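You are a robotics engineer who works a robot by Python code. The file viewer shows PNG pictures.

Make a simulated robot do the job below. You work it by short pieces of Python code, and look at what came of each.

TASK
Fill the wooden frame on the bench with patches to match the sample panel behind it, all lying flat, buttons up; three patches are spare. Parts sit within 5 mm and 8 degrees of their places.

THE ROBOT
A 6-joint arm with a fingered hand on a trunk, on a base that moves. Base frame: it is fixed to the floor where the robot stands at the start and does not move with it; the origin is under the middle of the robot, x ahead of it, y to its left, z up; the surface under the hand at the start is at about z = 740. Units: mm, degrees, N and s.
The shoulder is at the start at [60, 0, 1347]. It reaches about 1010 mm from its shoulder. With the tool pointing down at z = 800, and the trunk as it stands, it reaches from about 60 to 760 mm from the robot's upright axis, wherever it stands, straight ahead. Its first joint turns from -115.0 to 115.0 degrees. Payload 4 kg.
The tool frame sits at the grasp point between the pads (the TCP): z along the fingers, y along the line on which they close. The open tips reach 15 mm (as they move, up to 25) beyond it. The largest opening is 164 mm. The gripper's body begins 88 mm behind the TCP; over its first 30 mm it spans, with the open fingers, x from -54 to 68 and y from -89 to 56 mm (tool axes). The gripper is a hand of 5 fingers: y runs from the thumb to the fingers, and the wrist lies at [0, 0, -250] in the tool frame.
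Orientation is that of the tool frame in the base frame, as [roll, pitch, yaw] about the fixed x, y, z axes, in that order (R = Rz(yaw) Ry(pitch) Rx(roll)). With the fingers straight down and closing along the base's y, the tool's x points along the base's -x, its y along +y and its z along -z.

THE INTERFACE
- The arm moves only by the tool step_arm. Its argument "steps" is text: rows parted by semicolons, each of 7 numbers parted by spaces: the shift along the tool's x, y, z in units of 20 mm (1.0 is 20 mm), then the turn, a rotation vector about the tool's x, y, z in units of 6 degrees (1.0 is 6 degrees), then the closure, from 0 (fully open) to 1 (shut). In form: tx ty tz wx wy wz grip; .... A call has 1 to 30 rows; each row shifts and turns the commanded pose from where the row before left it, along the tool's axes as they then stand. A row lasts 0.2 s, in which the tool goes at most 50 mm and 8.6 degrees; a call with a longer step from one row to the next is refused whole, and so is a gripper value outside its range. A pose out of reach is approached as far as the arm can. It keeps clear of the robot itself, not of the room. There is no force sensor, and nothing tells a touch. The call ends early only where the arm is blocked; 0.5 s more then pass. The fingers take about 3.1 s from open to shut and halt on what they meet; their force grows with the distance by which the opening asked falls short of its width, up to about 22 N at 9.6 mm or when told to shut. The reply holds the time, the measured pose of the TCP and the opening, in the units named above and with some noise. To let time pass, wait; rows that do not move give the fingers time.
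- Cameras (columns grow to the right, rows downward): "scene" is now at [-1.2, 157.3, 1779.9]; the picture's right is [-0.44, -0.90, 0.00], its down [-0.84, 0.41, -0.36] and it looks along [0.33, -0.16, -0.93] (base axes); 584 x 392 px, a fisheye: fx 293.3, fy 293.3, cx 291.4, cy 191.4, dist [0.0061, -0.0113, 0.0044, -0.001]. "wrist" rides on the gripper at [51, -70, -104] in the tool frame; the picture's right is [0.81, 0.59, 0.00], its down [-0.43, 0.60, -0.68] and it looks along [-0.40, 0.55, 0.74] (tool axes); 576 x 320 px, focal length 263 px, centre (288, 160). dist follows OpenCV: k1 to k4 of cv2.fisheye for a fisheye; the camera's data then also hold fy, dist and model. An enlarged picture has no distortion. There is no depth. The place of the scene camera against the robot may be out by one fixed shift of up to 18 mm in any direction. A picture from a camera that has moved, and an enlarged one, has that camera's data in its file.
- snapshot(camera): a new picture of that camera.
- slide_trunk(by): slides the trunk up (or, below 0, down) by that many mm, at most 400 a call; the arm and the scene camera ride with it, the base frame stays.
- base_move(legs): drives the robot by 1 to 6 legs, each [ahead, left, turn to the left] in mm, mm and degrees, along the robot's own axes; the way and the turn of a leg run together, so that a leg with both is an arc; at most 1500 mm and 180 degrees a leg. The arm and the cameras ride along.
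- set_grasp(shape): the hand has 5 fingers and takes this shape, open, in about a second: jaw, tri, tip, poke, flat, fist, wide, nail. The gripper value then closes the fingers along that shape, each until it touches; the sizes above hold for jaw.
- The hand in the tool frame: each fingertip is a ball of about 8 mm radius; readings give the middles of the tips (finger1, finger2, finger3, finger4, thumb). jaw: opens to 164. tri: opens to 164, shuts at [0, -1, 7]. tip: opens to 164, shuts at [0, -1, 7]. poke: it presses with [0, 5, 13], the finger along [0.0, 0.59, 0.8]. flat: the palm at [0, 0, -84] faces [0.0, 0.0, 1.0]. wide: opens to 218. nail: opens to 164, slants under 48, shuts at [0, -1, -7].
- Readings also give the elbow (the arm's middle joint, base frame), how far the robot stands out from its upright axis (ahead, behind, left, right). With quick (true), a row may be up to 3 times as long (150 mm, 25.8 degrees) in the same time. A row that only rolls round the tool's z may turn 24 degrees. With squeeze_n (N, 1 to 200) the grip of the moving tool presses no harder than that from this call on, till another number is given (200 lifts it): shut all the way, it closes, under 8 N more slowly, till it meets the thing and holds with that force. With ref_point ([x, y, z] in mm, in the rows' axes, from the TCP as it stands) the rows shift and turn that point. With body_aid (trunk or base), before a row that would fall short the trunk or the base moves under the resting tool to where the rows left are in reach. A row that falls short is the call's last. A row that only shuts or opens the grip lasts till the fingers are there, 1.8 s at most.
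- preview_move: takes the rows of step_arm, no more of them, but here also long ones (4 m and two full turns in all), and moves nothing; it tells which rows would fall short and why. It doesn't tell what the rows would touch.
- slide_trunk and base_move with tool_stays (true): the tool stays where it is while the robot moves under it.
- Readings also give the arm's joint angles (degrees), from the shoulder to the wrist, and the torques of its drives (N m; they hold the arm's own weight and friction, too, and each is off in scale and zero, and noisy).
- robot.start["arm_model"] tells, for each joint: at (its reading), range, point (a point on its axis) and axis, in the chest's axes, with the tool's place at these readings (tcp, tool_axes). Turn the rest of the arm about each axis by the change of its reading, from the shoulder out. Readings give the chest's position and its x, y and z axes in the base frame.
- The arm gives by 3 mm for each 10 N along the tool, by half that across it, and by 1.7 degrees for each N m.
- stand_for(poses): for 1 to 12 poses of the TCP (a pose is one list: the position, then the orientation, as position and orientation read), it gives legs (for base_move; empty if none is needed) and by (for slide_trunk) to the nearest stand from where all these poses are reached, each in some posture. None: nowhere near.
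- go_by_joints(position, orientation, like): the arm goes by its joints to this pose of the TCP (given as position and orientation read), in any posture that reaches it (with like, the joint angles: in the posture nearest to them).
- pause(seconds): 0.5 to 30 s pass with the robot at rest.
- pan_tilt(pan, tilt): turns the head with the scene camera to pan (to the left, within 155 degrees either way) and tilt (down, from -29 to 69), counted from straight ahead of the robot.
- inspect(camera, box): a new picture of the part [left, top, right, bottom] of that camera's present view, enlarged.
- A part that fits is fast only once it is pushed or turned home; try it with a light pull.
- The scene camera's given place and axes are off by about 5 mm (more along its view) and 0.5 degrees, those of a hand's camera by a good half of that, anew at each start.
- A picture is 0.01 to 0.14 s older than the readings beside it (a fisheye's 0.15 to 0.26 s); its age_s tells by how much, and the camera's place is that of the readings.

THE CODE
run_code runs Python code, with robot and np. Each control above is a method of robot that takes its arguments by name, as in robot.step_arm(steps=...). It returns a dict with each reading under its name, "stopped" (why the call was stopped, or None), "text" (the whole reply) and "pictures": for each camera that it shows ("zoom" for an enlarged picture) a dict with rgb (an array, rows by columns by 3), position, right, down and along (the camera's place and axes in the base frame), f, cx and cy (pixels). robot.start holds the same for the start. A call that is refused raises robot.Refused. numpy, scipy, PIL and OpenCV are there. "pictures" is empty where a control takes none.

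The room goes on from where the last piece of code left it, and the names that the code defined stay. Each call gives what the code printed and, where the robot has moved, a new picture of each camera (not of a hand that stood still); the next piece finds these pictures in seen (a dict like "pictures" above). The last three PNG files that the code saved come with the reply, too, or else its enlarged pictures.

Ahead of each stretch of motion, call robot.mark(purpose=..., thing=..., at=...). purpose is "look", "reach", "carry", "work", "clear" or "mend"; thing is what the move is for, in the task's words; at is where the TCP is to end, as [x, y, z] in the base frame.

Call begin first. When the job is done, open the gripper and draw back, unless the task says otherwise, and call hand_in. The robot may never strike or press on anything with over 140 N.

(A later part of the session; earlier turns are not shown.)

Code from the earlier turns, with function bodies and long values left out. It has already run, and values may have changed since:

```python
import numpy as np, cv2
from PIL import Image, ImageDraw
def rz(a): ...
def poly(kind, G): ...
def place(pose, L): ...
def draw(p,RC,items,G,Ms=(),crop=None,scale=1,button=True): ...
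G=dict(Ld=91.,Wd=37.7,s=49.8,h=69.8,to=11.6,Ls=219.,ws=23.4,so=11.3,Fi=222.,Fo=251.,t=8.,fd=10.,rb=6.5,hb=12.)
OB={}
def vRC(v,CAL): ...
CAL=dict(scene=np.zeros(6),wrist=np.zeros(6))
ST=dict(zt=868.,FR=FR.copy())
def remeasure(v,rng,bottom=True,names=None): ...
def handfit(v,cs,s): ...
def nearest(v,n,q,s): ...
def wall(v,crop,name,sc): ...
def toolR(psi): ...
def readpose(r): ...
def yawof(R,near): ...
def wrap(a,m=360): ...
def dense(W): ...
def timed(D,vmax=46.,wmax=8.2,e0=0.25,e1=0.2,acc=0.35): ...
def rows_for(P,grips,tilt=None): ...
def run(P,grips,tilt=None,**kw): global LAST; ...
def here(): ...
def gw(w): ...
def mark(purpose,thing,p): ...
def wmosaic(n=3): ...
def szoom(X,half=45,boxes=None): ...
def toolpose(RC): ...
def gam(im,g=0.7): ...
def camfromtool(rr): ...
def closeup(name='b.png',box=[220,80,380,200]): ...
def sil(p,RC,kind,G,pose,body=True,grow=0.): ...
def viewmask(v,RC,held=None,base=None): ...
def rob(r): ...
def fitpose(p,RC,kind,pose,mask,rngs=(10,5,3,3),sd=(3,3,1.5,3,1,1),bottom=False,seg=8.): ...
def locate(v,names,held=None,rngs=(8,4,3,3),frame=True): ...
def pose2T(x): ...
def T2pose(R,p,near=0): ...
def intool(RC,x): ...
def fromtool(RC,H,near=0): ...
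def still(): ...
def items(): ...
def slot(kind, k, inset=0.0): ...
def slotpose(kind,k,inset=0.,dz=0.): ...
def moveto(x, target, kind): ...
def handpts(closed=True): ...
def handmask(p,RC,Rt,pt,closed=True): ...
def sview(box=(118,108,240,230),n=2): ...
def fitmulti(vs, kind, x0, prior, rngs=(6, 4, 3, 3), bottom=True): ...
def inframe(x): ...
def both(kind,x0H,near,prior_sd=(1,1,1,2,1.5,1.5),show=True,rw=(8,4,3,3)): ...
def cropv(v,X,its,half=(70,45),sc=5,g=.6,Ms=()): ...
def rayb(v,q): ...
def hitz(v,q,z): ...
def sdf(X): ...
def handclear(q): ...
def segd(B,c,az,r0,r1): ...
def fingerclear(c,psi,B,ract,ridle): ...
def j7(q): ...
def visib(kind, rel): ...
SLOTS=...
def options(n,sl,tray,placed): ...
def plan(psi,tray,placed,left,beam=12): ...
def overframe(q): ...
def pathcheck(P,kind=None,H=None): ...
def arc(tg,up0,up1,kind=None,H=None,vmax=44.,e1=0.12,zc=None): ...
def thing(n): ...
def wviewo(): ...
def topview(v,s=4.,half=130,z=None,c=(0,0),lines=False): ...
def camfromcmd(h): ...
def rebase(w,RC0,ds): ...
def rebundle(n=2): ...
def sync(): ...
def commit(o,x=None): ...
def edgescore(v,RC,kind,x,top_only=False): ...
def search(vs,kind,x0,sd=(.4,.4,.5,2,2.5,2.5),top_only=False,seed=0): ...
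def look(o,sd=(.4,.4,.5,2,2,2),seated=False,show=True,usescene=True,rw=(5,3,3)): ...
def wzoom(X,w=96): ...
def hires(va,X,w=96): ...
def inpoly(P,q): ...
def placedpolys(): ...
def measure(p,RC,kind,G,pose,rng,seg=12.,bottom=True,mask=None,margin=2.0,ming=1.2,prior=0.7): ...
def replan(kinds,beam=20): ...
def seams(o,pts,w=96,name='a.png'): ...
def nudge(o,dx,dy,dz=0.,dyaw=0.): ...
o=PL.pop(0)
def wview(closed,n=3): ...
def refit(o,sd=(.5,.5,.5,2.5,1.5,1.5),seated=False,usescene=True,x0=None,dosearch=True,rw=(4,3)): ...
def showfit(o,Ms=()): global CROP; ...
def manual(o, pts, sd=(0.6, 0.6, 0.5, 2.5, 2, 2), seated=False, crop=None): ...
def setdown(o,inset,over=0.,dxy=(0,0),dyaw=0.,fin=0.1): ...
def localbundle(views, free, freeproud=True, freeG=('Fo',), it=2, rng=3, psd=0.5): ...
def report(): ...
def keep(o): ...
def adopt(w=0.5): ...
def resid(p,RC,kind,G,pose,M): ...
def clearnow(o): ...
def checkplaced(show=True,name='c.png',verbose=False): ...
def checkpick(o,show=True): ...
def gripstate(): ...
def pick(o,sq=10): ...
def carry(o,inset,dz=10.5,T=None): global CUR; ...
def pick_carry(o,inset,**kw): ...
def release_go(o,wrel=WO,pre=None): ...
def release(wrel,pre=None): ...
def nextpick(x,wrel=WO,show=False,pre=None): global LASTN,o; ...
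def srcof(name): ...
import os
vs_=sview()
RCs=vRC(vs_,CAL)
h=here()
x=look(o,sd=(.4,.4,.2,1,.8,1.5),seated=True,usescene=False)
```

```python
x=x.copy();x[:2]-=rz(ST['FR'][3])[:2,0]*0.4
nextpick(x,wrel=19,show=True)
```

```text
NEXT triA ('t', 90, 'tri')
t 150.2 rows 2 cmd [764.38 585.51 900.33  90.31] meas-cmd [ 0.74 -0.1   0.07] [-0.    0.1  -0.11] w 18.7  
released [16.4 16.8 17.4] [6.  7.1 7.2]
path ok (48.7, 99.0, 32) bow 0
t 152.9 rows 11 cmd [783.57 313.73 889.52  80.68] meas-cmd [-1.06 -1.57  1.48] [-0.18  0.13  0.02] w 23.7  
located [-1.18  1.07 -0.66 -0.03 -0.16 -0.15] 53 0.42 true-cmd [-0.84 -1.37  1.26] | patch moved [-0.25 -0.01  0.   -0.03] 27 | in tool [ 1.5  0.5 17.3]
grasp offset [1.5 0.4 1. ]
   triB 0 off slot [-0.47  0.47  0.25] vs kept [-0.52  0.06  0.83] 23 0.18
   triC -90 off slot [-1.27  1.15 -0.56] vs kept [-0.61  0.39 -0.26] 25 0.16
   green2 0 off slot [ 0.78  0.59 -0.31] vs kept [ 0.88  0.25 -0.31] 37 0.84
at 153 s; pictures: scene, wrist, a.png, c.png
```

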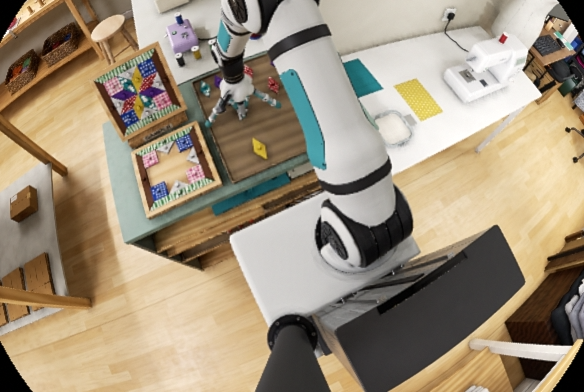

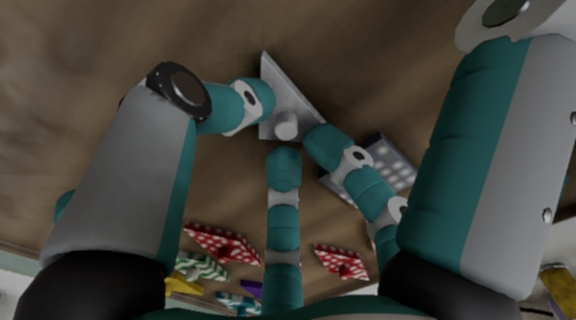

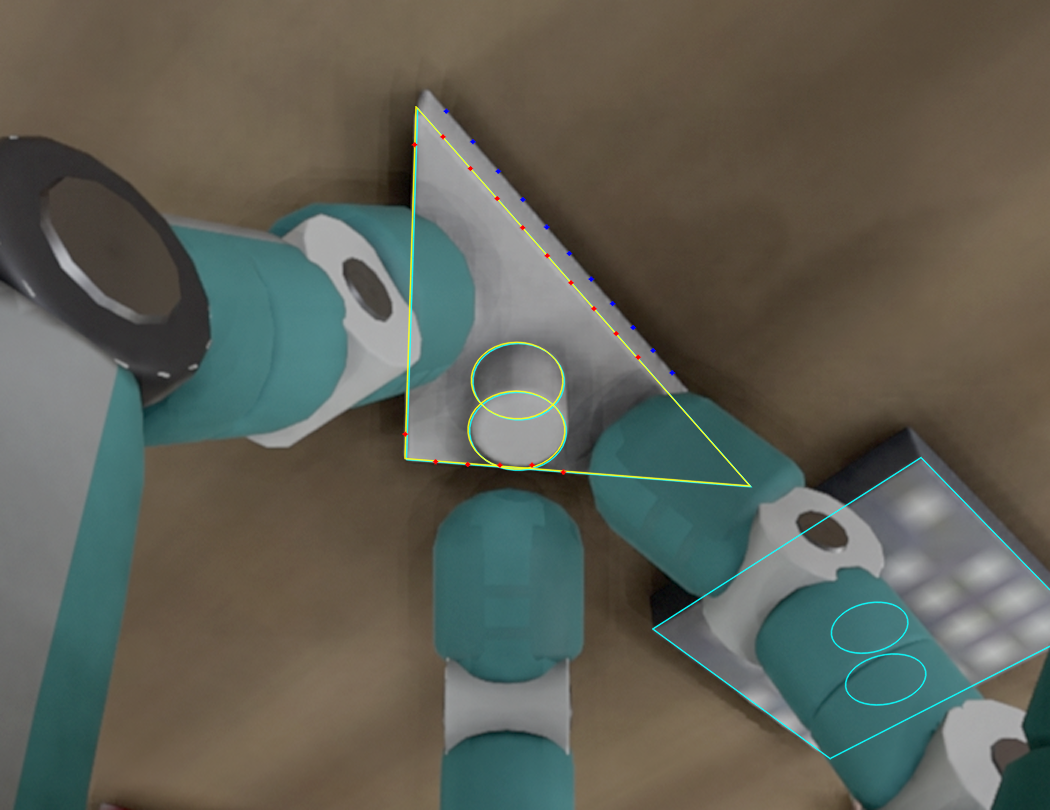

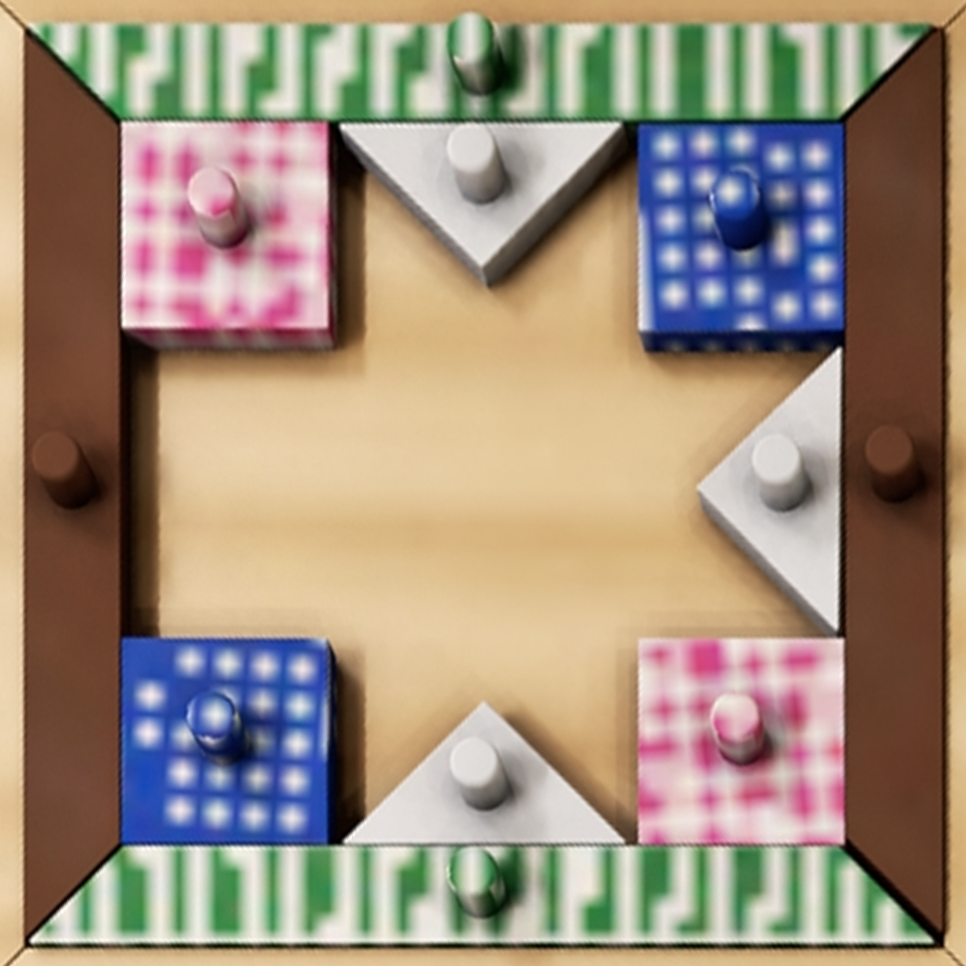

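```python
report()
pick_carry(o,inset=1.6)
x=look(o,sd=(.6,.6,.25,3.5,1.2,1.5),usescene=False);clearnow(o)
```

```text
pink1 -135 [0.19 0.14 0.04]
   blue1 135 [ 0.3  -0.12 -0.19]
   pink2 45 [-0.38 -0.19  0.  ]
   blue2 -45 [-1.21  0.37  0.15]
   triB 0 [-0.21  0.44 -0.16]
   triC -90 [-0.97  0.96 -0.43]
   triD 180 [ 0.34 -0.24  0.06]
   green1 180 [-0.   0.2  0. ]
   brown1 90 [-0.45  0.05  0.  ]
   green2 0 [-0.1   0.35  0.  ]
   brown2 -90 [0.6  0.05 0.  ]
t 154.1 rows 2 cmd [784.2  315.15 888.53  80.68] meas-cmd [-0.49 -0.19  1.67] [-0.2   0.03  0.02] w 7.0  
tips r [12.3 10.9 14.3] z [7.  7.3 7.7]
path ok (75.6, 69.7, 44) bow 0
t 157.1 rows 14 cmd [691.   655.82 910.87  87.03] meas-cmd [-0.33  0.56  1.73] [ 0.    0.   -0.13] w 6.4  
tips r [10.8  8.4 12.2] z [6.1 5.5 7.1]
wrist [ 0.44  0.54 -0.19 -0.08 -0.24 -0.07] 134 0.46
prior  [  0.22  69.88  13.14 -90.11   0.04  -0.04] 
search [ -1.01  70.74  13.03 -88.55  -0.21   0.24] 5.0 
fit    [ -0.95  70.73  13.05 -88.29   0.51   0.17] [0.22 0.11 0.3  0.45 1.28 0.59] [0.13] [26] scene loc 174 0.47
off slot [-0.95 -1.16 11.05  1.71]
clear: active 23.5 idle 35.2 panel 107.6 psi 85.3
at 157 s; pictures: scene, wrist, a.png, b.png
```

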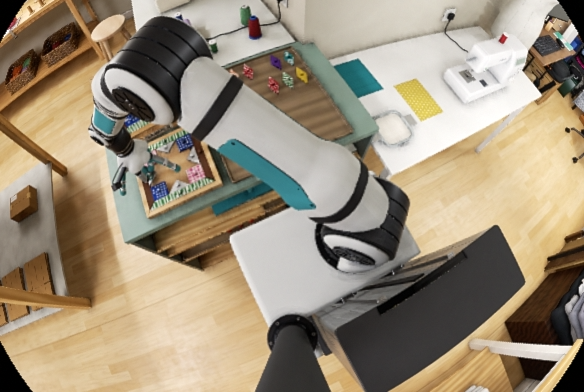

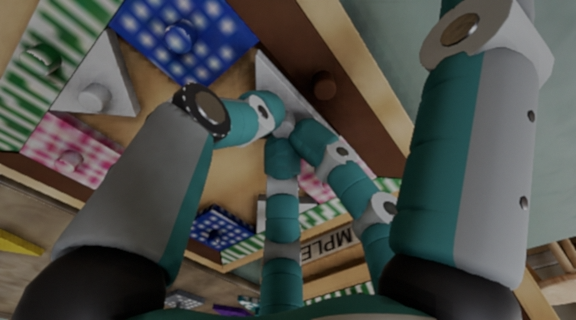

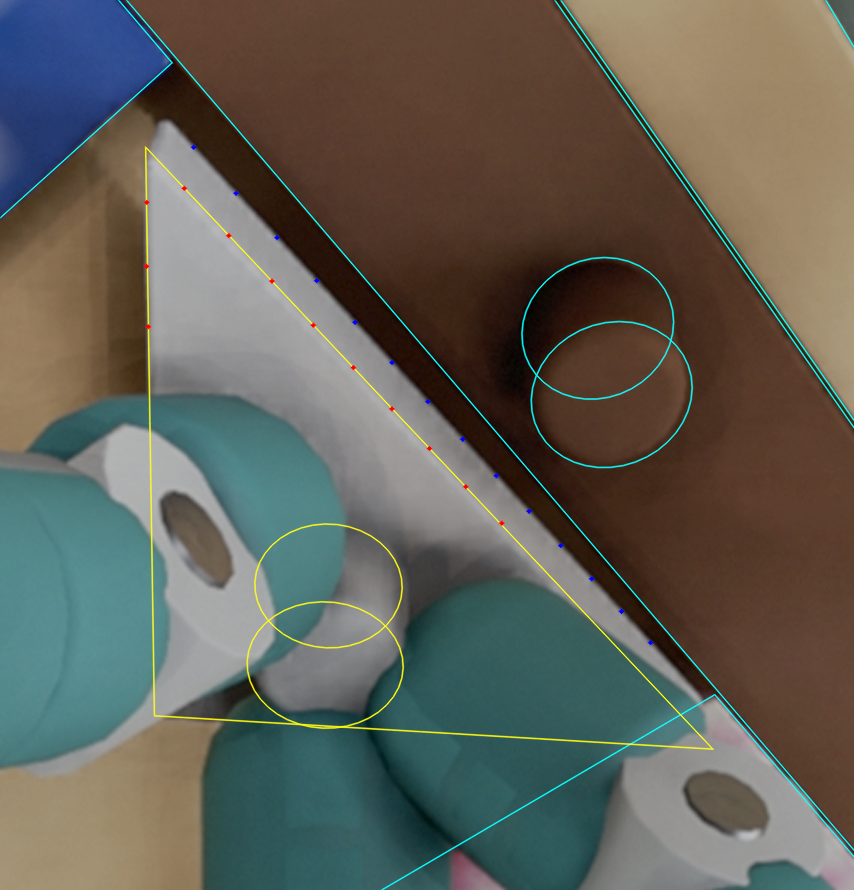

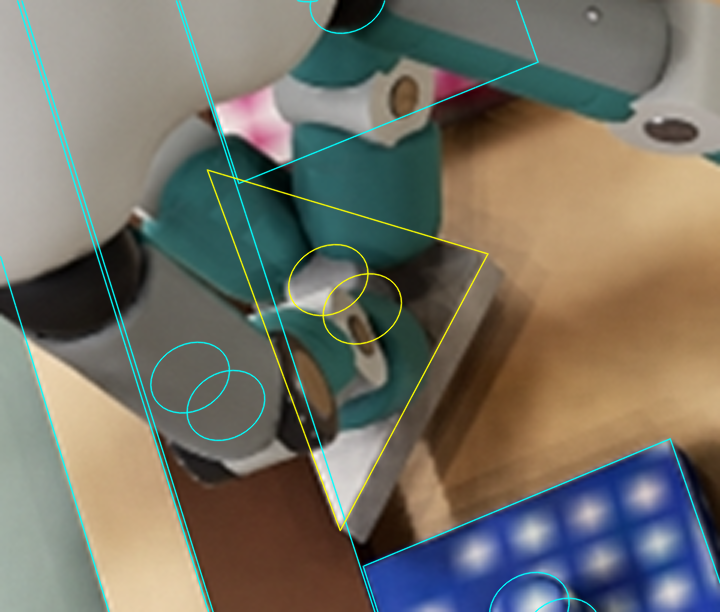

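```python
setdown(o,inset=1.4,over=0.2,fin=0.15)
x=look(o,sd=(.4,.4,.2,1,.8,1.5),seated=True,usescene=False);print(gripstate())
```

```text
t 158.4 rows 6 cmd [691.94 657.19 899.97  85.32] meas-cmd [0.18 0.48 0.93] [-0.19  0.12 -0.02] w 6.4  
wrist [-0.08  1.01  0.6  -0.08 -0.14 -0.24] 109 0.47
prior  [  0.46  71.29   1.89 -89.81   0.48   0.14] 
search [  0.48  71.19   1.91 -90.23   0.79   0.13] 6.1 
fit    [  0.41  71.18   1.9  -90.27   0.76   0.37] [0.2  0.17 0.24 0.34 0.88 1.67] [0.2] [12] scene loc 167 0.47
off slot [ 0.41 -0.72 -0.1  -0.27]
(array([10.82450923,  8.43860178, 12.20163923]), array([6.1, 5.5, 7.1]))
at 158 s; pictures: scene, wrist, a.png, b.png
```

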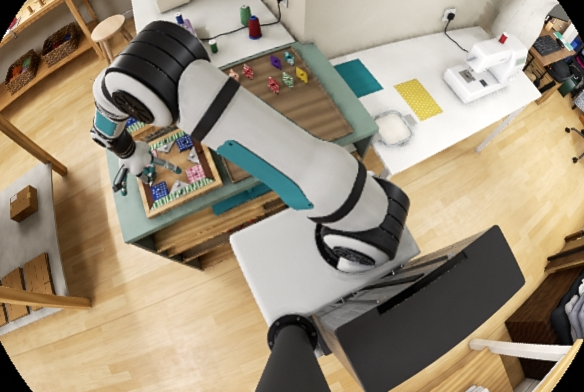

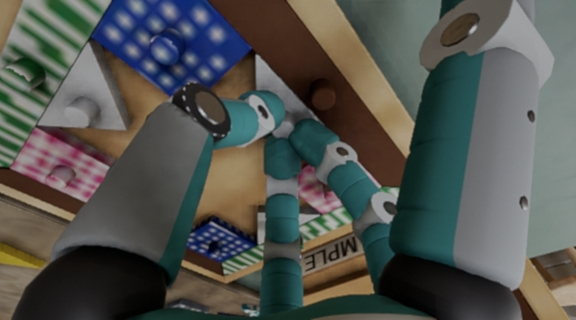

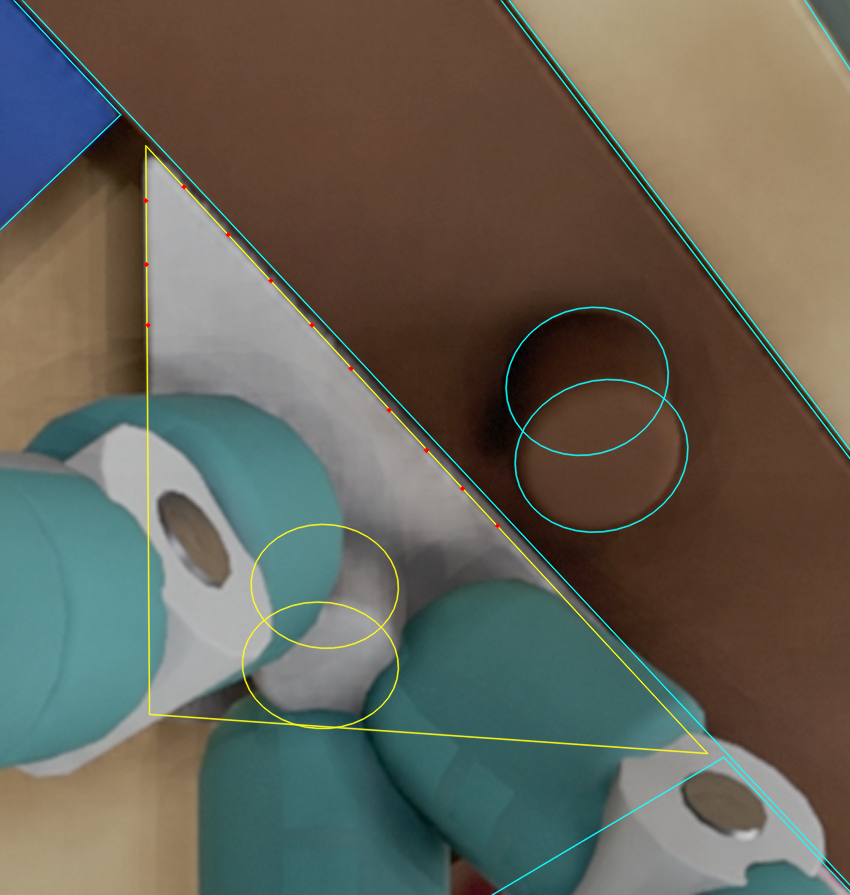

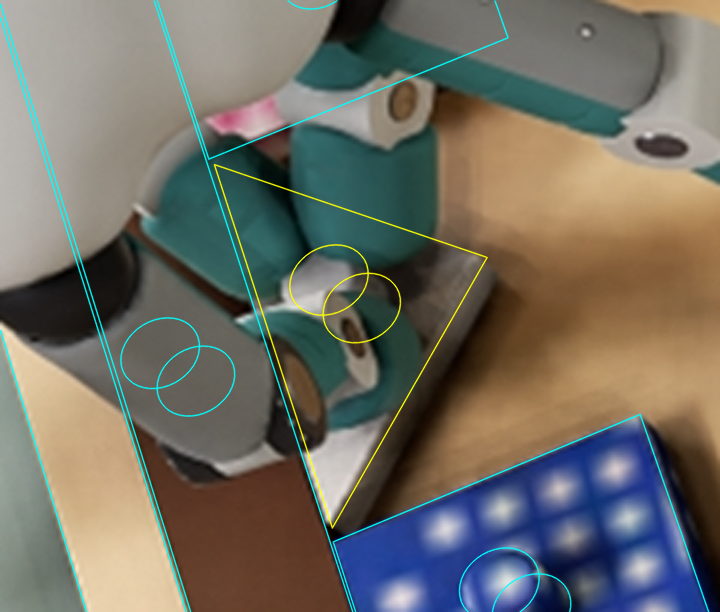

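```python
XA=x.copy()
src17='''
import itertools,functools
DK=[22.5,67.5,112.5,157.5,-157.5,-112.5,-67.5,-22.5];DS={s[1]:s for s in SLOTS if s[0]=='d'}
PPS=np.arange(-90,300,2.)
@functools.lru_cache(None)
def _hc(x,y,z,p): return handclear([x,y,z,p])
def fcl(c,psis,B,ract,ridle):
    D=B-c;out=[]
    for A,(r0,r1) in (((-90,54,126),ract),((-18,198),ridle)):
        az=np.radians(psis[:,None]-np.array(A));e=np.stack([np.cos(az),np.sin(az)],-1)
        t=np.clip(e@D.T,r0,r1);out.append(np.linalg.norm(D[None,None]-t[...,None]*e[:,:,None,:],axis=-1).min((1,2)))
    return out
def dopts(n,k,tray,Bp):
    b=OB[n]['pose'];T=slotpose('d',k);Bt=np.array([OB[m]['pose'][:2] for m in tray if m!=n]);out=[]
    a,i=fcl(T[:2],PPS,Bp,(14,23),(90,112));d0=wrap(T[3]-b[3],180)
    for d in (d0,d0+180,d0-180):
        if abs(d)>185: continue
        a2,i2=fcl(b[:2],PPS-d,Bt,(14,28),(108,119));_,i3=fcl(b[:2],PPS-d,Bp,(14,28),(100,125))
        for j in np.where((a>=16)&(i>=19)&(a2>=19)&(i3>=25))[0]:
            pp=PPS[j];qp=[T[0],T[1],T[2]+16,pp];qk=[b[0],b[1],b[2]+16,pp-d]
            if abs(j7(qp))>160 or abs(j7(qk))>160: continue
            hc=_hc(*np.round(qp,1));hk=_hc(*np.round(qk,1))
            if min(hc,hk)<15: continue
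            vi=visib('d',T[3]-pp)
            c=min(vi,3)*1.5+0.15*max(0,22-a[j])+0.5*max(0,18-a[j])+0.12*max(0,27-i[j])+0.1*max(0,23-a2[j])+0.04*max(0,18-i2[j])+0.03*max(0,30-min(hc,hk))+0.003*abs(d)+0.01*overframe(qk)
            out.append(dict(n=n,sl=DS[k],pk=pp-d,pp=pp,c=c,info=tuple(np.round([a[j],i[j],a2[j],i2[j],hc,hk,vi],1))))
    return out
def dplan(extra=(),beam=400,early=(-67.5,-112.5),first=None):
    pl={n:OB[n]['pose'][:2] for n in OB if OB[n].get('placed')};done=[OB[n]['sl'][1] for n in pl if OB[n]['kind']=='d']
    for n,sl,p in extra:
        pl[n]=p[:2]
        if sl[0]=='d': done.append(sl[1])
    tray=tuple(n for n in OB if n not in pl);B0=list(pl.values());st=[(0,here()[3],tray,(),())];cache={}
    for step in range(8-len(done)):
        new={}
        for c0,ps,tr,ks,seq in st:
            Bp=np.array(B0+[slotpose('d',k)[:2] for k in ks]);al=list(ks)+done
            for k in DK:
                if k in al or (first is not None and step==0 and k!=first): continue
                j=DK.index(k);nb=(DK[j-1] in al)+(DK[(j+1)%8] in al);pen=(1.5 if nb==2 else 0)+(3 if nb==2 and k in early else 0)
                for n in tr:
                    if OB[n]['kind']!='d' or not n.startswith(DS[k][2]): continue
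                    key=(n,k,frozenset(ks),tr)
                    if key not in cache: cache[key]=dopts(n,k,tr,Bp)
                    f=lambda o:o['c']*(1.6 if nb==2 else 1)+0.003*abs(o['pk']-ps)+0.01*max(0,abs(o['pk']-ps)-70)
                    best={}
                    for q in cache[key]:
                        g=round(q['pp']/45)
                        if g not in best or f(q)<f(best[g]): best[g]=q
                    for g,q in best.items():
                        e=(c0+f(q)+pen,q['pp'],tuple(m for m in tr if m!=n),ks+(k,),seq+(q,));kk=(e[2],frozenset(e[3]),g)
                        if kk not in new or new[kk][0]>e[0]: new[kk]=e
        st=sorted(new.values(),key=lambda e:e[0])[:beam]
    print('cost',round(st[0][0],2))
    for q in st[0][4]: print(q['n'],q['sl'][1],'pk',round(q['pk']),'pp',q['pp'],'c',round(q['c'],2),'act,idle,act2,idle2,hc,hk,vis',[float(t) for t in q['info']])
    return [dict(q) for q in st[0][4]]
'''
open('tk17.py','w').write(src17);exec(src17)
import time;t0=time.time()
print([ (r,round(visib('d',r),2)) for r in range(-90,90,10)])
PLD=dplan(extra=[('triA',o['sl'],XA)],beam=1500);print(time.time()-t0)
```

```text
[(-90, 0.82), (-80, 0.76), (-70, 0.83), (-60, 1.21), (-50, 0.89), (-40, 0.89), (-30, 0.95), (-20, 0.96), (-10, 1.02), (0, 0.53), (10, 0.49), (20, 0.49), (30, 0.53), (40, 0.78), (50, 0.86), (60, 0.86), (70, 0.74), (80, 0.64)]
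cost 16.45
teal1 22.5 pk 133 pp 154.0 c 1.75 act,idle,act2,idle2,hc,hk,vis [28.6, 27.8, 41.3, 47.3, 16.5, 21.9, 0.9]
yellow1 -22.5 pk 107 pp 258.0 c 1.42 act,idle,act2,idle2,hc,hk,vis [24.1, 28.0, 202.9, 218.9, 40.9, 218.7, 0.6]
purple1 67.5 pk 233 pp 116.0 c 1.67 act,idle,act2,idle2,hc,hk,vis [21.7, 27.9, 43.9, 37.0, 85.8, 66.7, 0.9]
red2 112.5 pk 75 pp 12.0 c 1.35 act,idle,act2,idle2,hc,hk,vis [23.7, 26.9, 37.5, 33.5, 60.8, 175.2, 0.8]
red1 -67.5 pk -53 pp 60.0 c 2.54 act,idle,act2,idle2,hc,hk,vis [23.5, 19.2, 44.6, 56.9, 85.0, 127.1, 0.8]
purple2 -112.5 pk 103 pp 168.0 c 1.16 act,idle,act2,idle2,hc,hk,vis [22.6, 27.9, 50.8, 53.3, 60.3, 47.7, 0.6]
teal2 -157.5 pk 93 pp 120.0 c 1.44 act,idle,act2,idle2,hc,hk,vis [23.2, 27.4, 76.0, 79.6, 142.8, 27.4, 0.9]
yellow2 157.5 pk 90 pp 68.0 c 1.54 act,idle,act2,idle2,hc,hk,vis [20.4, 37.8, 44.5, 58.4, 144.1, 108.0, 0.8]
55.3373658657074
at 158 s; pictures: none, as the robot has not moved
```

```python
PA=dplan(extra=[('triA',o['sl'],XA)],beam=600,first=-67.5)
PB=dplan(extra=[('triA',o['sl'],XA)],beam=600,first=-22.5)
```

```text
cost 17.53
red2 -67.5 pk 159 pp 96.0 c 0.93 act,idle,act2,idle2,hc,hk,vis [23.2, 29.9, 30.4, 22.7, 90.5, 112.9, 0.5]
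yellow2 -22.5 pk 48 pp 26.0 c 1.8 act,idle,act2,idle2,hc,hk,vis [21.7, 29.0, 41.7, 62.0, 16.3, 109.2, 0.9]
purple2 -112.5 pk 103 pp 168.0 c 1.16 act,idle,act2,idle2,hc,hk,vis [22.6, 27.9, 50.8, 53.3, 60.3, 47.7, 0.6]
teal2 -157.5 pk 93 pp 120.0 c 1.44 act,idle,act2,idle2,hc,hk,vis [23.2, 27.4, 94.9, 68.8, 142.8, 27.4, 0.9]
teal1 22.5 pk 133 pp 154.0 c 2.25 act,idle,act2,idle2,hc,hk,vis [18.6, 27.8, 41.3, 47.3, 16.5, 21.9, 0.9]
purple1 67.5 pk 225 pp 288.0 c 1.75 act,idle,act2,idle2,hc,hk,vis [20.6, 26.9, 40.1, 51.9, 56.5, 78.3, 0.9]
yellow1 157.5 pk 107 pp 78.0 c 1.05 act,idle,act2,idle2,hc,hk,vis [23.9, 27.8, 202.9, 231.4, 146.8, 218.7, 0.6]
red1 112.5 pk 89 pp 22.0 c 1.7 act,idle,act2,idle2,hc,hk,vis [20.2, 39.0, 45.5, 57.3, 72.2, 126.1, 0.8]
cost 17.36
yellow2 -22.5 pk 48 pp 26.0 c 1.76 act,idle,act2,idle2,hc,hk,vis [29.3, 29.0, 41.7, 45.1, 16.3, 109.2, 0.9]
teal2 22.5 pk 37 pp 64.0 c 2.35 act,idle,act2,idle2,hc,hk,vis [17.5, 26.9, 36.8, 70.3, 63.7, 31.7, 0.9]
red2 -67.5 pk 127 pp 64.0 c 1.48 act,idle,act2,idle2,hc,hk,vis [21.9, 27.5, 44.1, 58.9, 85.4, 123.7, 0.9]
purple2 -112.5 pk 103 pp 168.0 c 1.16 act,idle,act2,idle2,hc,hk,vis [22.6, 27.9, 77.1, 58.6, 60.3, 47.7, 0.6]
purple1 67.5 pk 225 pp 288.0 c 1.75 act,idle,act2,idle2,hc,hk,vis [20.6, 26.9, 27.5, 51.9, 56.5, 78.3, 0.9]
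teal1 -157.5 pk 139 pp 160.0 c 1.53 act,idle,act2,idle2,hc,hk,vis [22.0, 28.0, 89.5, 58.4, 94.8, 23.6, 0.9]
yellow1 157.5 pk 107 pp 78.0 c 1.05 act,idle,act2,idle2,hc,hk,vis [23.9, 27.8, 202.9, 231.4, 146.8, 218.7, 0.6]
red1 112.5 pk 89 pp 22.0 c 1.7 act,idle,act2,idle2,hc,hk,vis [20.2, 39.0, 45.5, 57.3, 72.2, 126.1, 0.8]
at 158 s; pictures: none, as the robot has not moved
```

```python
src18='''
from scipy.ndimage import minimum_filter1d as mf1
def dopts(n,k,tray,Bp):
    b=OB[n]['pose'];T=slotpose('d',k);Bt=np.array([OB[m]['pose'][:2] for m in tray if m!=n]);out=[]
    a,i=fcl(T[:2],PPS,Bp,(14,23),(90,112));d0=wrap(T[3]-b[3],180);ir=mf1(i,5);ar=mf1(a,5)
    for d in (d0,d0+180,d0-180):
        if abs(d)>185: continue
        a2,i2=fcl(b[:2],PPS-d,Bt,(14,28),(108,119));_,i3=fcl(b[:2],PPS-d,Bp,(14,28),(100,125))
        for j in np.where((a>=16)&(i>=19)&(a2>=19)&(i3>=25))[0]:
            pp=PPS[j];qp=np.array([T[0],T[1],T[2]+16,pp]);qk=[b[0],b[1],b[2]+16,pp-d]
            if abs(j7(qp))>158 or abs(j7(qk))>160: continue
            hc=min(_hc(*np.round(qp+[0,0,0,e],1)) for e in(-4,0,4));hk=_hc(*np.round(qk,1))
            if hc<12 or hk<15: continue
            vi=visib('d',T[3]-pp)
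            c=min(vi,3)*1.5+0.15*max(0,21-ar[j])+0.5*max(0,17-ar[j])+0.12*max(0,22-ir[j])+0.3*max(0,18-ir[j])+0.1*max(0,23-a2[j])+0.04*max(0,18-i2[j])+0.05*max(0,30-hc)+0.03*max(0,30-hk)+0.003*abs(d)+0.01*overframe(qk)
            out.append(dict(n=n,sl=DS[k],pk=pp-d,pp=pp,c=c,info=tuple(np.round([ar[j],ir[j],a2[j],i2[j],hc,hk,vi],1))))
    return out
'''
open('tk18.py','w').write(src18);exec(src18)
PC=dplan(extra=[('triA',o['sl'],XA)],beam=1500)
```

```text
cost 19.42
teal2 22.5 pk 31 pp 58.0 c 2.17 act,idle,act2,idle2,hc,hk,vis [18.2, 20.0, 34.3, 24.7, 62.9, 30.7, 1.0]
purple1 67.5 pk 51 pp 114.0 c 1.96 act,idle,act2,idle2,hc,hk,vis [19.5, 22.5, 28.7, 37.8, 85.6, 23.9, 0.9]
red1 -67.5 pk 165 pp 98.0 c 0.92 act,idle,act2,idle2,hc,hk,vis [22.8, 25.3, 30.5, 50.7, 88.5, 158.6, 0.5]
purple2 -112.5 pk 103 pp 168.0 c 1.17 act,idle,act2,idle2,hc,hk,vis [21.0, 22.5, 77.1, 61.1, 56.6, 47.7, 0.6]
teal1 -157.5 pk 135 pp 156.0 c 1.51 act,idle,act2,idle2,hc,hk,vis [22.0, 22.9, 89.2, 51.0, 94.8, 24.0, 0.8]
yellow1 157.5 pk 107 pp 78.0 c 1.05 act,idle,act2,idle2,hc,hk,vis [22.3, 22.2, 202.9, 218.9, 145.6, 218.7, 0.6]
red2 112.5 pk 85 pp 22.0 c 1.76 act,idle,act2,idle2,hc,hk,vis [18.8, 32.9, 42.2, 43.4, 67.3, 175.5, 0.8]
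yellow2 -22.5 pk 96 pp 254.0 c 2.46 act,idle,act2,idle2,hc,hk,vis [17.0, 28.0, 41.7, 62.1, 27.8, 107.5, 0.9]
at 158 s; pictures: none, as the robot has not moved
```

```python
exec(src17[src17.index('def dplan'):].replace('(1.5 if nb==2 else 0)','(5 if nb==2 else 0)'))
PD=dplan(extra=[('triA',o['sl'],XA)],beam=2000)
```

```text
cost 20.62
teal2 22.5 pk 31 pp 58.0 c 2.17 act,idle,act2,idle2,hc,hk,vis [18.2, 20.0, 34.3, 24.7, 62.9, 30.7, 1.0]
yellow2 -22.5 pk 100 pp 258.0 c 1.44 act,idle,act2,idle2,hc,hk,vis [22.5, 22.4, 39.8, 52.9, 34.2, 107.3, 0.6]
purple1 67.5 pk 231 pp 114.0 c 1.93 act,idle,act2,idle2,hc,hk,vis [19.5, 22.5, 28.6, 40.8, 85.6, 70.0, 0.9]
red1 -67.5 pk 133 pp 246.0 c 1.68 act,idle,act2,idle2,hc,hk,vis [21.2, 21.4, 28.2, 34.1, 41.1, 117.4, 0.8]
purple2 -112.5 pk 103 pp 168.0 c 1.17 act,idle,act2,idle2,hc,hk,vis [21.0, 22.5, 77.1, 61.1, 56.6, 47.7, 0.6]
teal1 -157.5 pk 135 pp 156.0 c 1.51 act,idle,act2,idle2,hc,hk,vis [22.0, 22.9, 89.2, 51.0, 94.8, 24.0, 0.8]
yellow1 157.5 pk 107 pp 78.0 c 1.05 act,idle,act2,idle2,hc,hk,vis [22.3, 22.2, 202.9, 218.9, 145.6, 218.7, 0.6]
red2 112.5 pk 85 pp 22.0 c 1.76 act,idle,act2,idle2,hc,hk,vis [18.8, 32.9, 42.2, 50.6, 67.3, 175.5, 0.8]
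at 158 s; pictures: none, as the robot has not moved
```

```python
PL=[dict(q) for q in PD]
src19='''
HW=G['Ld']*G['Wd']/2/np.hypot(G['Ld'],G['Wd'])
def daxes(k):
    A=90*round(k/90);sg=np.sign(k-A);D=A+45*sg
    return rz(A+90*sg)[:2,0],rz(D-90*sg)[:2,0],A,D
def fpoly(n,pose=None):
    q=inframe(OB[n]['pose'] if pose is None else pose[:4]);return q[:2]+poly(OB[n]['kind'],G)@rz(q[3])[:2,:2].T
def sat(P,Q):
    best=-1e9
    for X,Y in((P,Q),(Q,P)):
        c=X.mean(0)
        for i in range(len(X)):
            e=X[(i+1)%len(X)]-X[i];nn=np.array([e[1],-e[0]])/np.linalg.norm(e);nn*=np.sign(nn@(X[i]-c))
            best=max(best,((Y-X[i])@nn).min())
    return best
def gaps(n,pose,lim=4):
    P=fpoly(n,pose);g={m:sat(P,fpoly(m)) for m in OB if OB[m].get('placed') and m!=n}
    return {m:round(float(v),2) for m,v in sorted(g.items(),key=lambda t:t[1]) if v<lim}
def dpose(k,s1,s2,dz=0.,dyaw=0.):
    n1,n2,_,_=daxes(k);c=np.linalg.solve(np.array([n1,n2]),[s1,s2]);F=ST['FR']
    return np.array([*place(F,np.array([[c[0],c[1],0]]))[0][:2],F[2]+ST['proud']+dz,k+dyaw+F[3]])
def dcoord(k,x):
    n1,n2,_,_=daxes(k);q=inframe(x[:4]);return np.array([q[:2]@n1,q[:2]@n2,q[2]-ST['proud'],wrap(q[3]-k,180)])
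def byslot(kind,k):
    for n,b in OB.items():
        if b.get('placed') and b['kind']==kind and abs(wrap(b['sl'][1]-k))<1: return n
def drange(k,gap=0.4):
    n1,n2,A,D=daxes(k);r=[]
    for nn,outer,inner in((n1,byslot('q',D),byslot('d',2*A-k)),(n2,byslot('t',A),byslot('d',2*D-k))):
        hi=(fpoly(outer)@nn).min()-HW-gap;lo=(fpoly(inner)@nn).max()+HW+gap if inner else np.nan;r.append((lo,hi))
    print('range s1',np.round(r[0],2),'s2',np.round(r[1],2));return np.array(r)
def dlook(o,seated=False,sd=None,show=True):
    x=look(o,sd=sd or ((.4,.4,.2,1,.8,1.5) if seated else (.6,.6,.25,3.5,1.2,1.5)),seated=seated,usescene=False,show=show)
    print('s1,s2,dz,yaw',dcoord(o['sl'][1],x).round(2),gaps(o['n'],x));return x
def dset(o,E,F=None,fin=0.15,stop=None,start=True):
    k=o['sl'][1];x=o['xh'];z0=dcoord(k,x)[2];f=lambda s,dz:moveto(x,dpose(k,s[0],s[1],dz,s[2] if len(s)>2 else 0),'d')
    F=E if F is None else F;rows=[]
    if start: a=f(E,z0-0.8);rows+=[a,f(E,z0-2.2),f(E,6.3)]
    if stop is not None: rows+=[f(E,stop)]*2
    else: rows+=[f(E,2.2),f(F,1.1),f(F,fin),f(F,fin)]
    mark('carry',thing(o['n']),f(F,fin));r=run(rows,1.);OB[o['n']].update(seated=stop is None,sl=o['sl']);return r
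'''
open('tk19.py','w').write(src19);exec(src19);print(HW)
x=XA.copy();x[:2]+=(rz(ST['FR'][3])@[-.1,.25,0])[:2]
nextpick(x,wrel=22,show=True,pre=(-0.2,0.5))
for k in DK: print(k,end=' ');drange(k)
```

```text
17.3023371325145
NEXT teal2 ('d', 22.5, 'teal')
t 160.5 rows 4 cmd [691.74 657.69 900.42  85.32] meas-cmd [-0.06 -0.29  0.68] [-0.19  0.12 -0.02] w 22.4  
released [18.6 18.6 19.1] [7.1 6.1 5.8]
path ok (29.2, 99.0, 46) bow 0
t 165.6 rows 20 cmd [947.61  65.06 889.52  31.35] meas-cmd [-1.67 -1.33  0.58] [ 0.17  0.1  -0.25] w 24.0  
located [ 0.8   1.27 -1.12 -0.06 -0.13  0.14] 21 0.46 true-cmd [ 0.5  -0.31  1.77] | patch moved [1.59 0.31 0.01 0.36] 31 | in tool [ 1.27  0.11 17.81]
grasp offset [1.27 0.01 1.51]
   triA 90 off slot [-0.22 -0.2   0.01] vs kept [-0.53  0.27  0.28] 25 0.19
   brown1 90 off slot [-0.19  0.69  0.24] vs kept [0.26 0.64 0.24] 38 0.46
   green2 0 off slot [ 0.78  0.53 -0.32] vs kept [ 0.88  0.18 -0.32] 37 0.86
22.5 range s1 [  nan 19.19] s2 [  nan 18.32]
67.5 range s1 [nan 19.] s2 [  nan 18.47]
112.5 range s1 [  nan 19.01] s2 [  nan 18.59]
157.5 range s1 [  nan 19.19] s2 [  nan 18.74]
-157.5 range s1 [  nan 19.23] s2 [  nan 18.37]
-112.5 range s1 [  nan 19.18] s2 [ nan 17.2]
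-67.5 range s1 [  nan 18.11] s2 [  nan 18.72]
-22.5 range s1 [  nan 18.95] s2 [  nan 18.89]
at 166 s; pictures: scene, wrist, a.png, c.png
```

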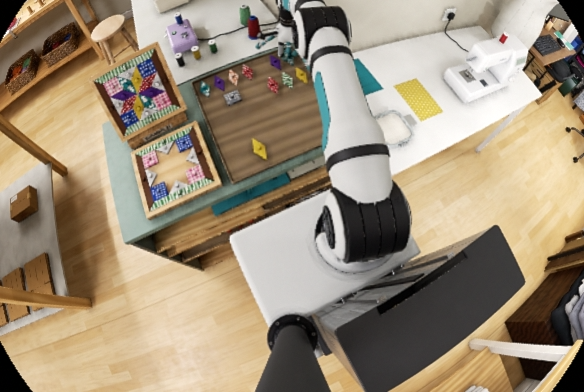

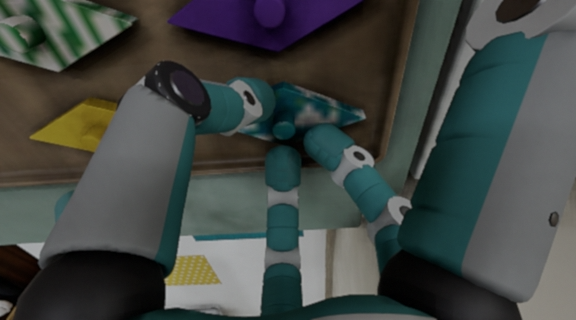

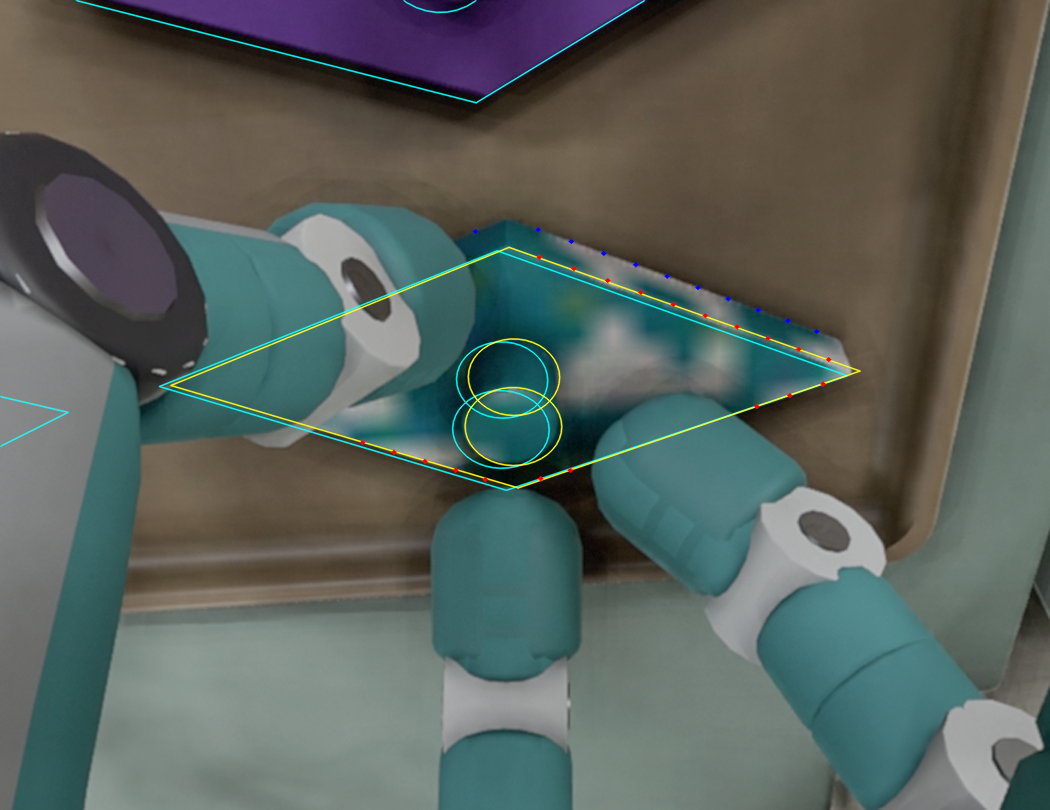

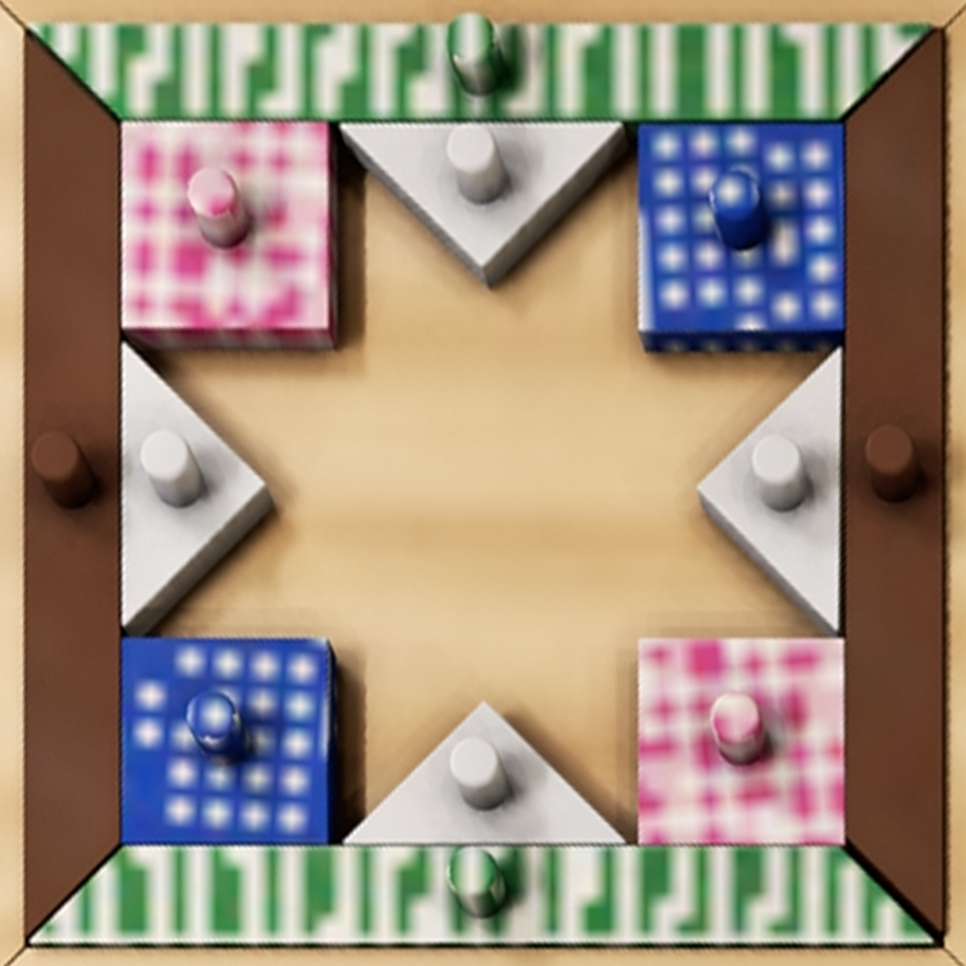

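```python
r=robot.inspect(camera='scene',box=[85,40,235,225]);im=r['pictures']['zoom']['rgb'];print(im.shape)
Image.fromarray(cv2.resize(im,None,fx=1100/im.shape[0],fy=1100/im.shape[0],interpolation=cv2.INTER_CUBIC)).save('b.png')
r=robot.inspect(camera='scene',box=[200,40,330,170]);im=r['pictures']['zoom']['rgb']
Image.fromarray(cv2.resize(im,None,fx=900/im.shape[0],fy=900/im.shape[0],interpolation=cv2.INTER_CUBIC)).save('a.png')
report()
```

```text
(584, 584, 3)
   pink1 -135 [0.19 0.14 0.04]
   blue1 135 [ 0.3  -0.12 -0.19]
   pink2 45 [-0.38 -0.19  0.  ]
   blue2 -45 [-1.21  0.37  0.15]
   triA 90 [ 0.05 -0.33 -0.13]
   triB 0 [-0.21  0.44 -0.16]
   triC -90 [-0.97  0.96 -0.43]
   triD 180 [ 0.34 -0.24  0.06]
   green1 180 [-0.   0.2  0. ]
   brown1 90 [-0.45  0.05  0.  ]
   green2 0 [-0.1   0.35  0.  ]
   brown2 -90 [0.6  0.05 0.  ]
at 166 s; pictures: b.png, a.png
```

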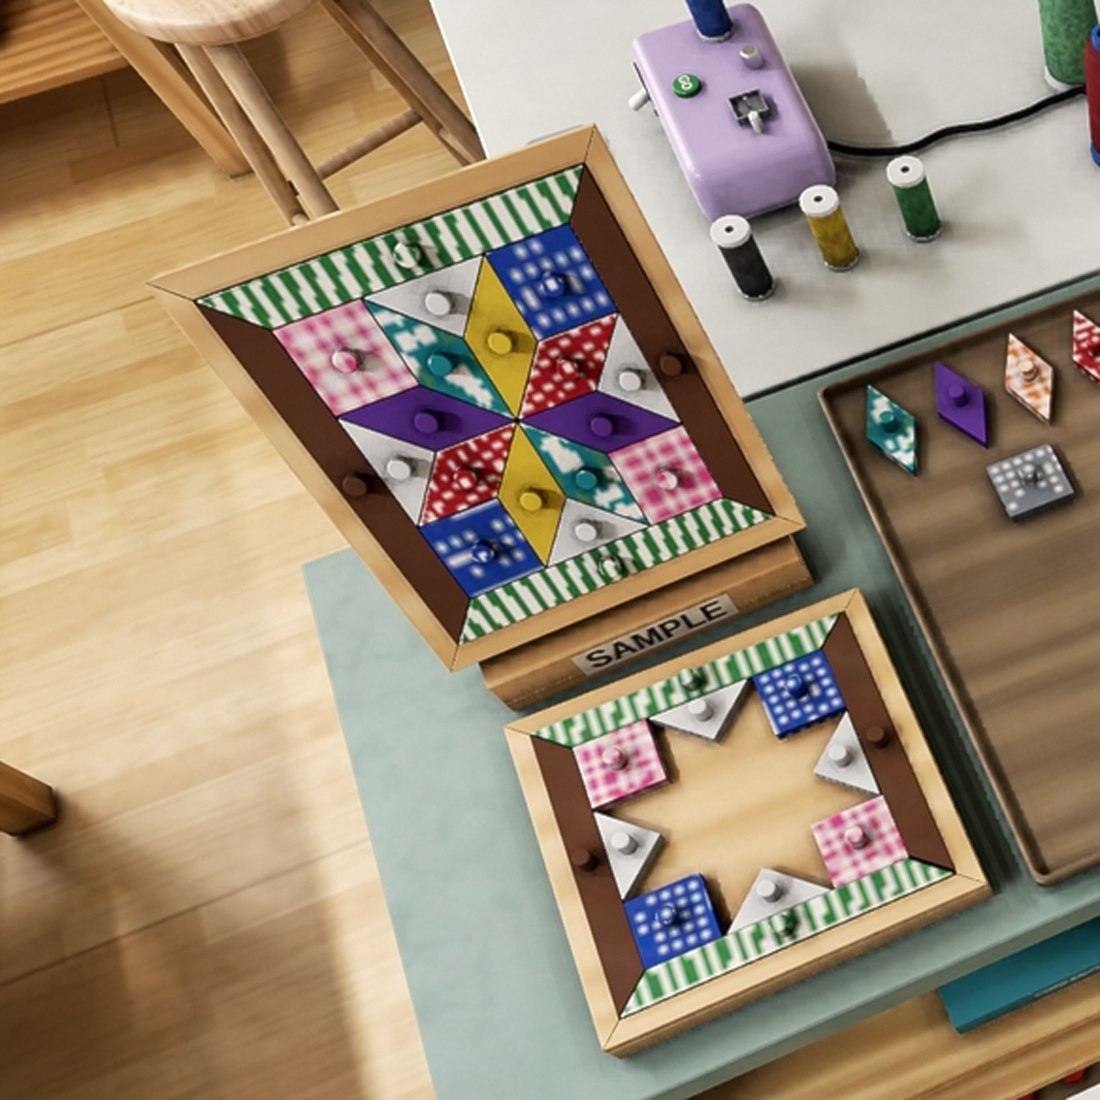

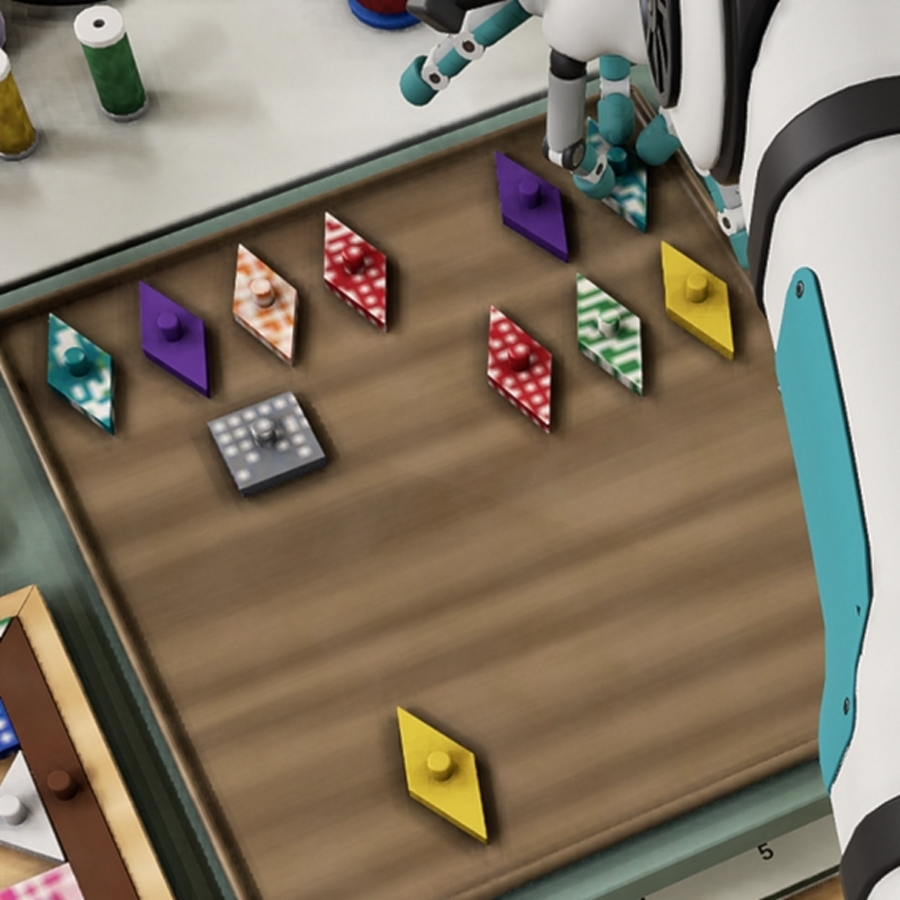

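```python
def avgpose(n=8):
    E=[]
    for i in range(n):
        r=robot.snapshot(camera='wrist');Rm,pm=readpose(r);E.append(pm-here()[:3])
    E=np.array(E);print('meas-cmd',E.mean(0).round(2),'+-',(E.std(0)/np.sqrt(n)).round(2),'t',r['time']);return E.mean(0)
print(robot.snapshot(camera='wrist').keys())
try: avgpose()
except Exception as e: print(e)
v=o['v'];RC=vRC(v,CAL)
Image.fromarray(gam(draw(v['p'],RC,items(),G,list(v['M'].values())))).save('a.png')
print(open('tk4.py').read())
```

```text
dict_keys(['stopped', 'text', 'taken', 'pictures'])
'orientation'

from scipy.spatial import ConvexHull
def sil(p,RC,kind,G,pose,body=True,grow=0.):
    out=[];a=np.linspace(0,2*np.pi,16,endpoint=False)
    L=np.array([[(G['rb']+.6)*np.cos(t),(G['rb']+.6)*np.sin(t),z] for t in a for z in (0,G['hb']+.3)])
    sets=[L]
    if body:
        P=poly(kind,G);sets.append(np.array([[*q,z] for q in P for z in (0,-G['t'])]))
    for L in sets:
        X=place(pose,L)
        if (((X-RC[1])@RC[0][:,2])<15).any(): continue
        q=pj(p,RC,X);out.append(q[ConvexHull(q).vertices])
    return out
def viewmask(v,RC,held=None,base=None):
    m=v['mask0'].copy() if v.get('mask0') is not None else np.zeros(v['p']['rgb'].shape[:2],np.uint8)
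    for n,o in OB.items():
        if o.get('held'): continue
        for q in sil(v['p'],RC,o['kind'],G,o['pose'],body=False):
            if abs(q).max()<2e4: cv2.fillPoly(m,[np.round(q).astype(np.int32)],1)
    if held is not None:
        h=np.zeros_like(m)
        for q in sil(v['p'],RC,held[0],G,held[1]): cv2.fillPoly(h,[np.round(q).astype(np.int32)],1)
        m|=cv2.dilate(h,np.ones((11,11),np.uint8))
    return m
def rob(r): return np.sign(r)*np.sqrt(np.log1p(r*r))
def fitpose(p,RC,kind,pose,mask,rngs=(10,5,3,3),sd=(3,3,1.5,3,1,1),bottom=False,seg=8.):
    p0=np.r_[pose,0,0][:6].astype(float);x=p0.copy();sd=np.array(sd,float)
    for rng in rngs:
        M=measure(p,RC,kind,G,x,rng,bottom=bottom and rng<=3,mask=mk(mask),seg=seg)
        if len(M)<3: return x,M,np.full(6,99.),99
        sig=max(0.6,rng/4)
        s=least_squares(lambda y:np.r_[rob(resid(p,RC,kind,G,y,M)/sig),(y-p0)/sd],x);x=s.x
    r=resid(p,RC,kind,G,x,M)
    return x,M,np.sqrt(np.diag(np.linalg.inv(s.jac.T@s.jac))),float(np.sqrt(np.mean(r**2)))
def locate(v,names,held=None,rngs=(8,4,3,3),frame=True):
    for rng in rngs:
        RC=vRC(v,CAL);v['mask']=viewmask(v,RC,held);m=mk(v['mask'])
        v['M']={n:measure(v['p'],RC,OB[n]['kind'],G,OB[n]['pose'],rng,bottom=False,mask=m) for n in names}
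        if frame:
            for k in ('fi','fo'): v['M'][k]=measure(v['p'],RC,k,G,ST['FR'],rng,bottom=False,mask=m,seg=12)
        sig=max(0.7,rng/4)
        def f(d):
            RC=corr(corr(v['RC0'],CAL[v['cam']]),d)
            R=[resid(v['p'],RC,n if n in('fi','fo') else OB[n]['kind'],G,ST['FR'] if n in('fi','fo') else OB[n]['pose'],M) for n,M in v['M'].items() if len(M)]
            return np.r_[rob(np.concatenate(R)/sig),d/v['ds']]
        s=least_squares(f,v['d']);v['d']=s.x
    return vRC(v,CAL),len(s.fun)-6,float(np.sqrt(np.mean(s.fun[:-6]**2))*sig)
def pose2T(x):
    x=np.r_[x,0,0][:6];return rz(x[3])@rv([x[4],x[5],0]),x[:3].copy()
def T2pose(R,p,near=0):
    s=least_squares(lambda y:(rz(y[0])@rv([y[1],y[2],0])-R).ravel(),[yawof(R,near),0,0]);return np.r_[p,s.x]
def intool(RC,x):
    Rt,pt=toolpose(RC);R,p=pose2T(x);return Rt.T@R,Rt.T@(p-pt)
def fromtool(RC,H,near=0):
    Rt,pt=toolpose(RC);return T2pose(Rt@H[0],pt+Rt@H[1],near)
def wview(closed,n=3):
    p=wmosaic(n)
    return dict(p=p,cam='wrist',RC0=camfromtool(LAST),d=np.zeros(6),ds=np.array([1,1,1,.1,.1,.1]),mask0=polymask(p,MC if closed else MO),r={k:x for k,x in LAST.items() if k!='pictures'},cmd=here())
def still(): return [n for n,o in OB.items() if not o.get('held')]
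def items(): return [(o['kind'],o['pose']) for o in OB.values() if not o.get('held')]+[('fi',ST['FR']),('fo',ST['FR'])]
at 166 s; pictures: a.png
```

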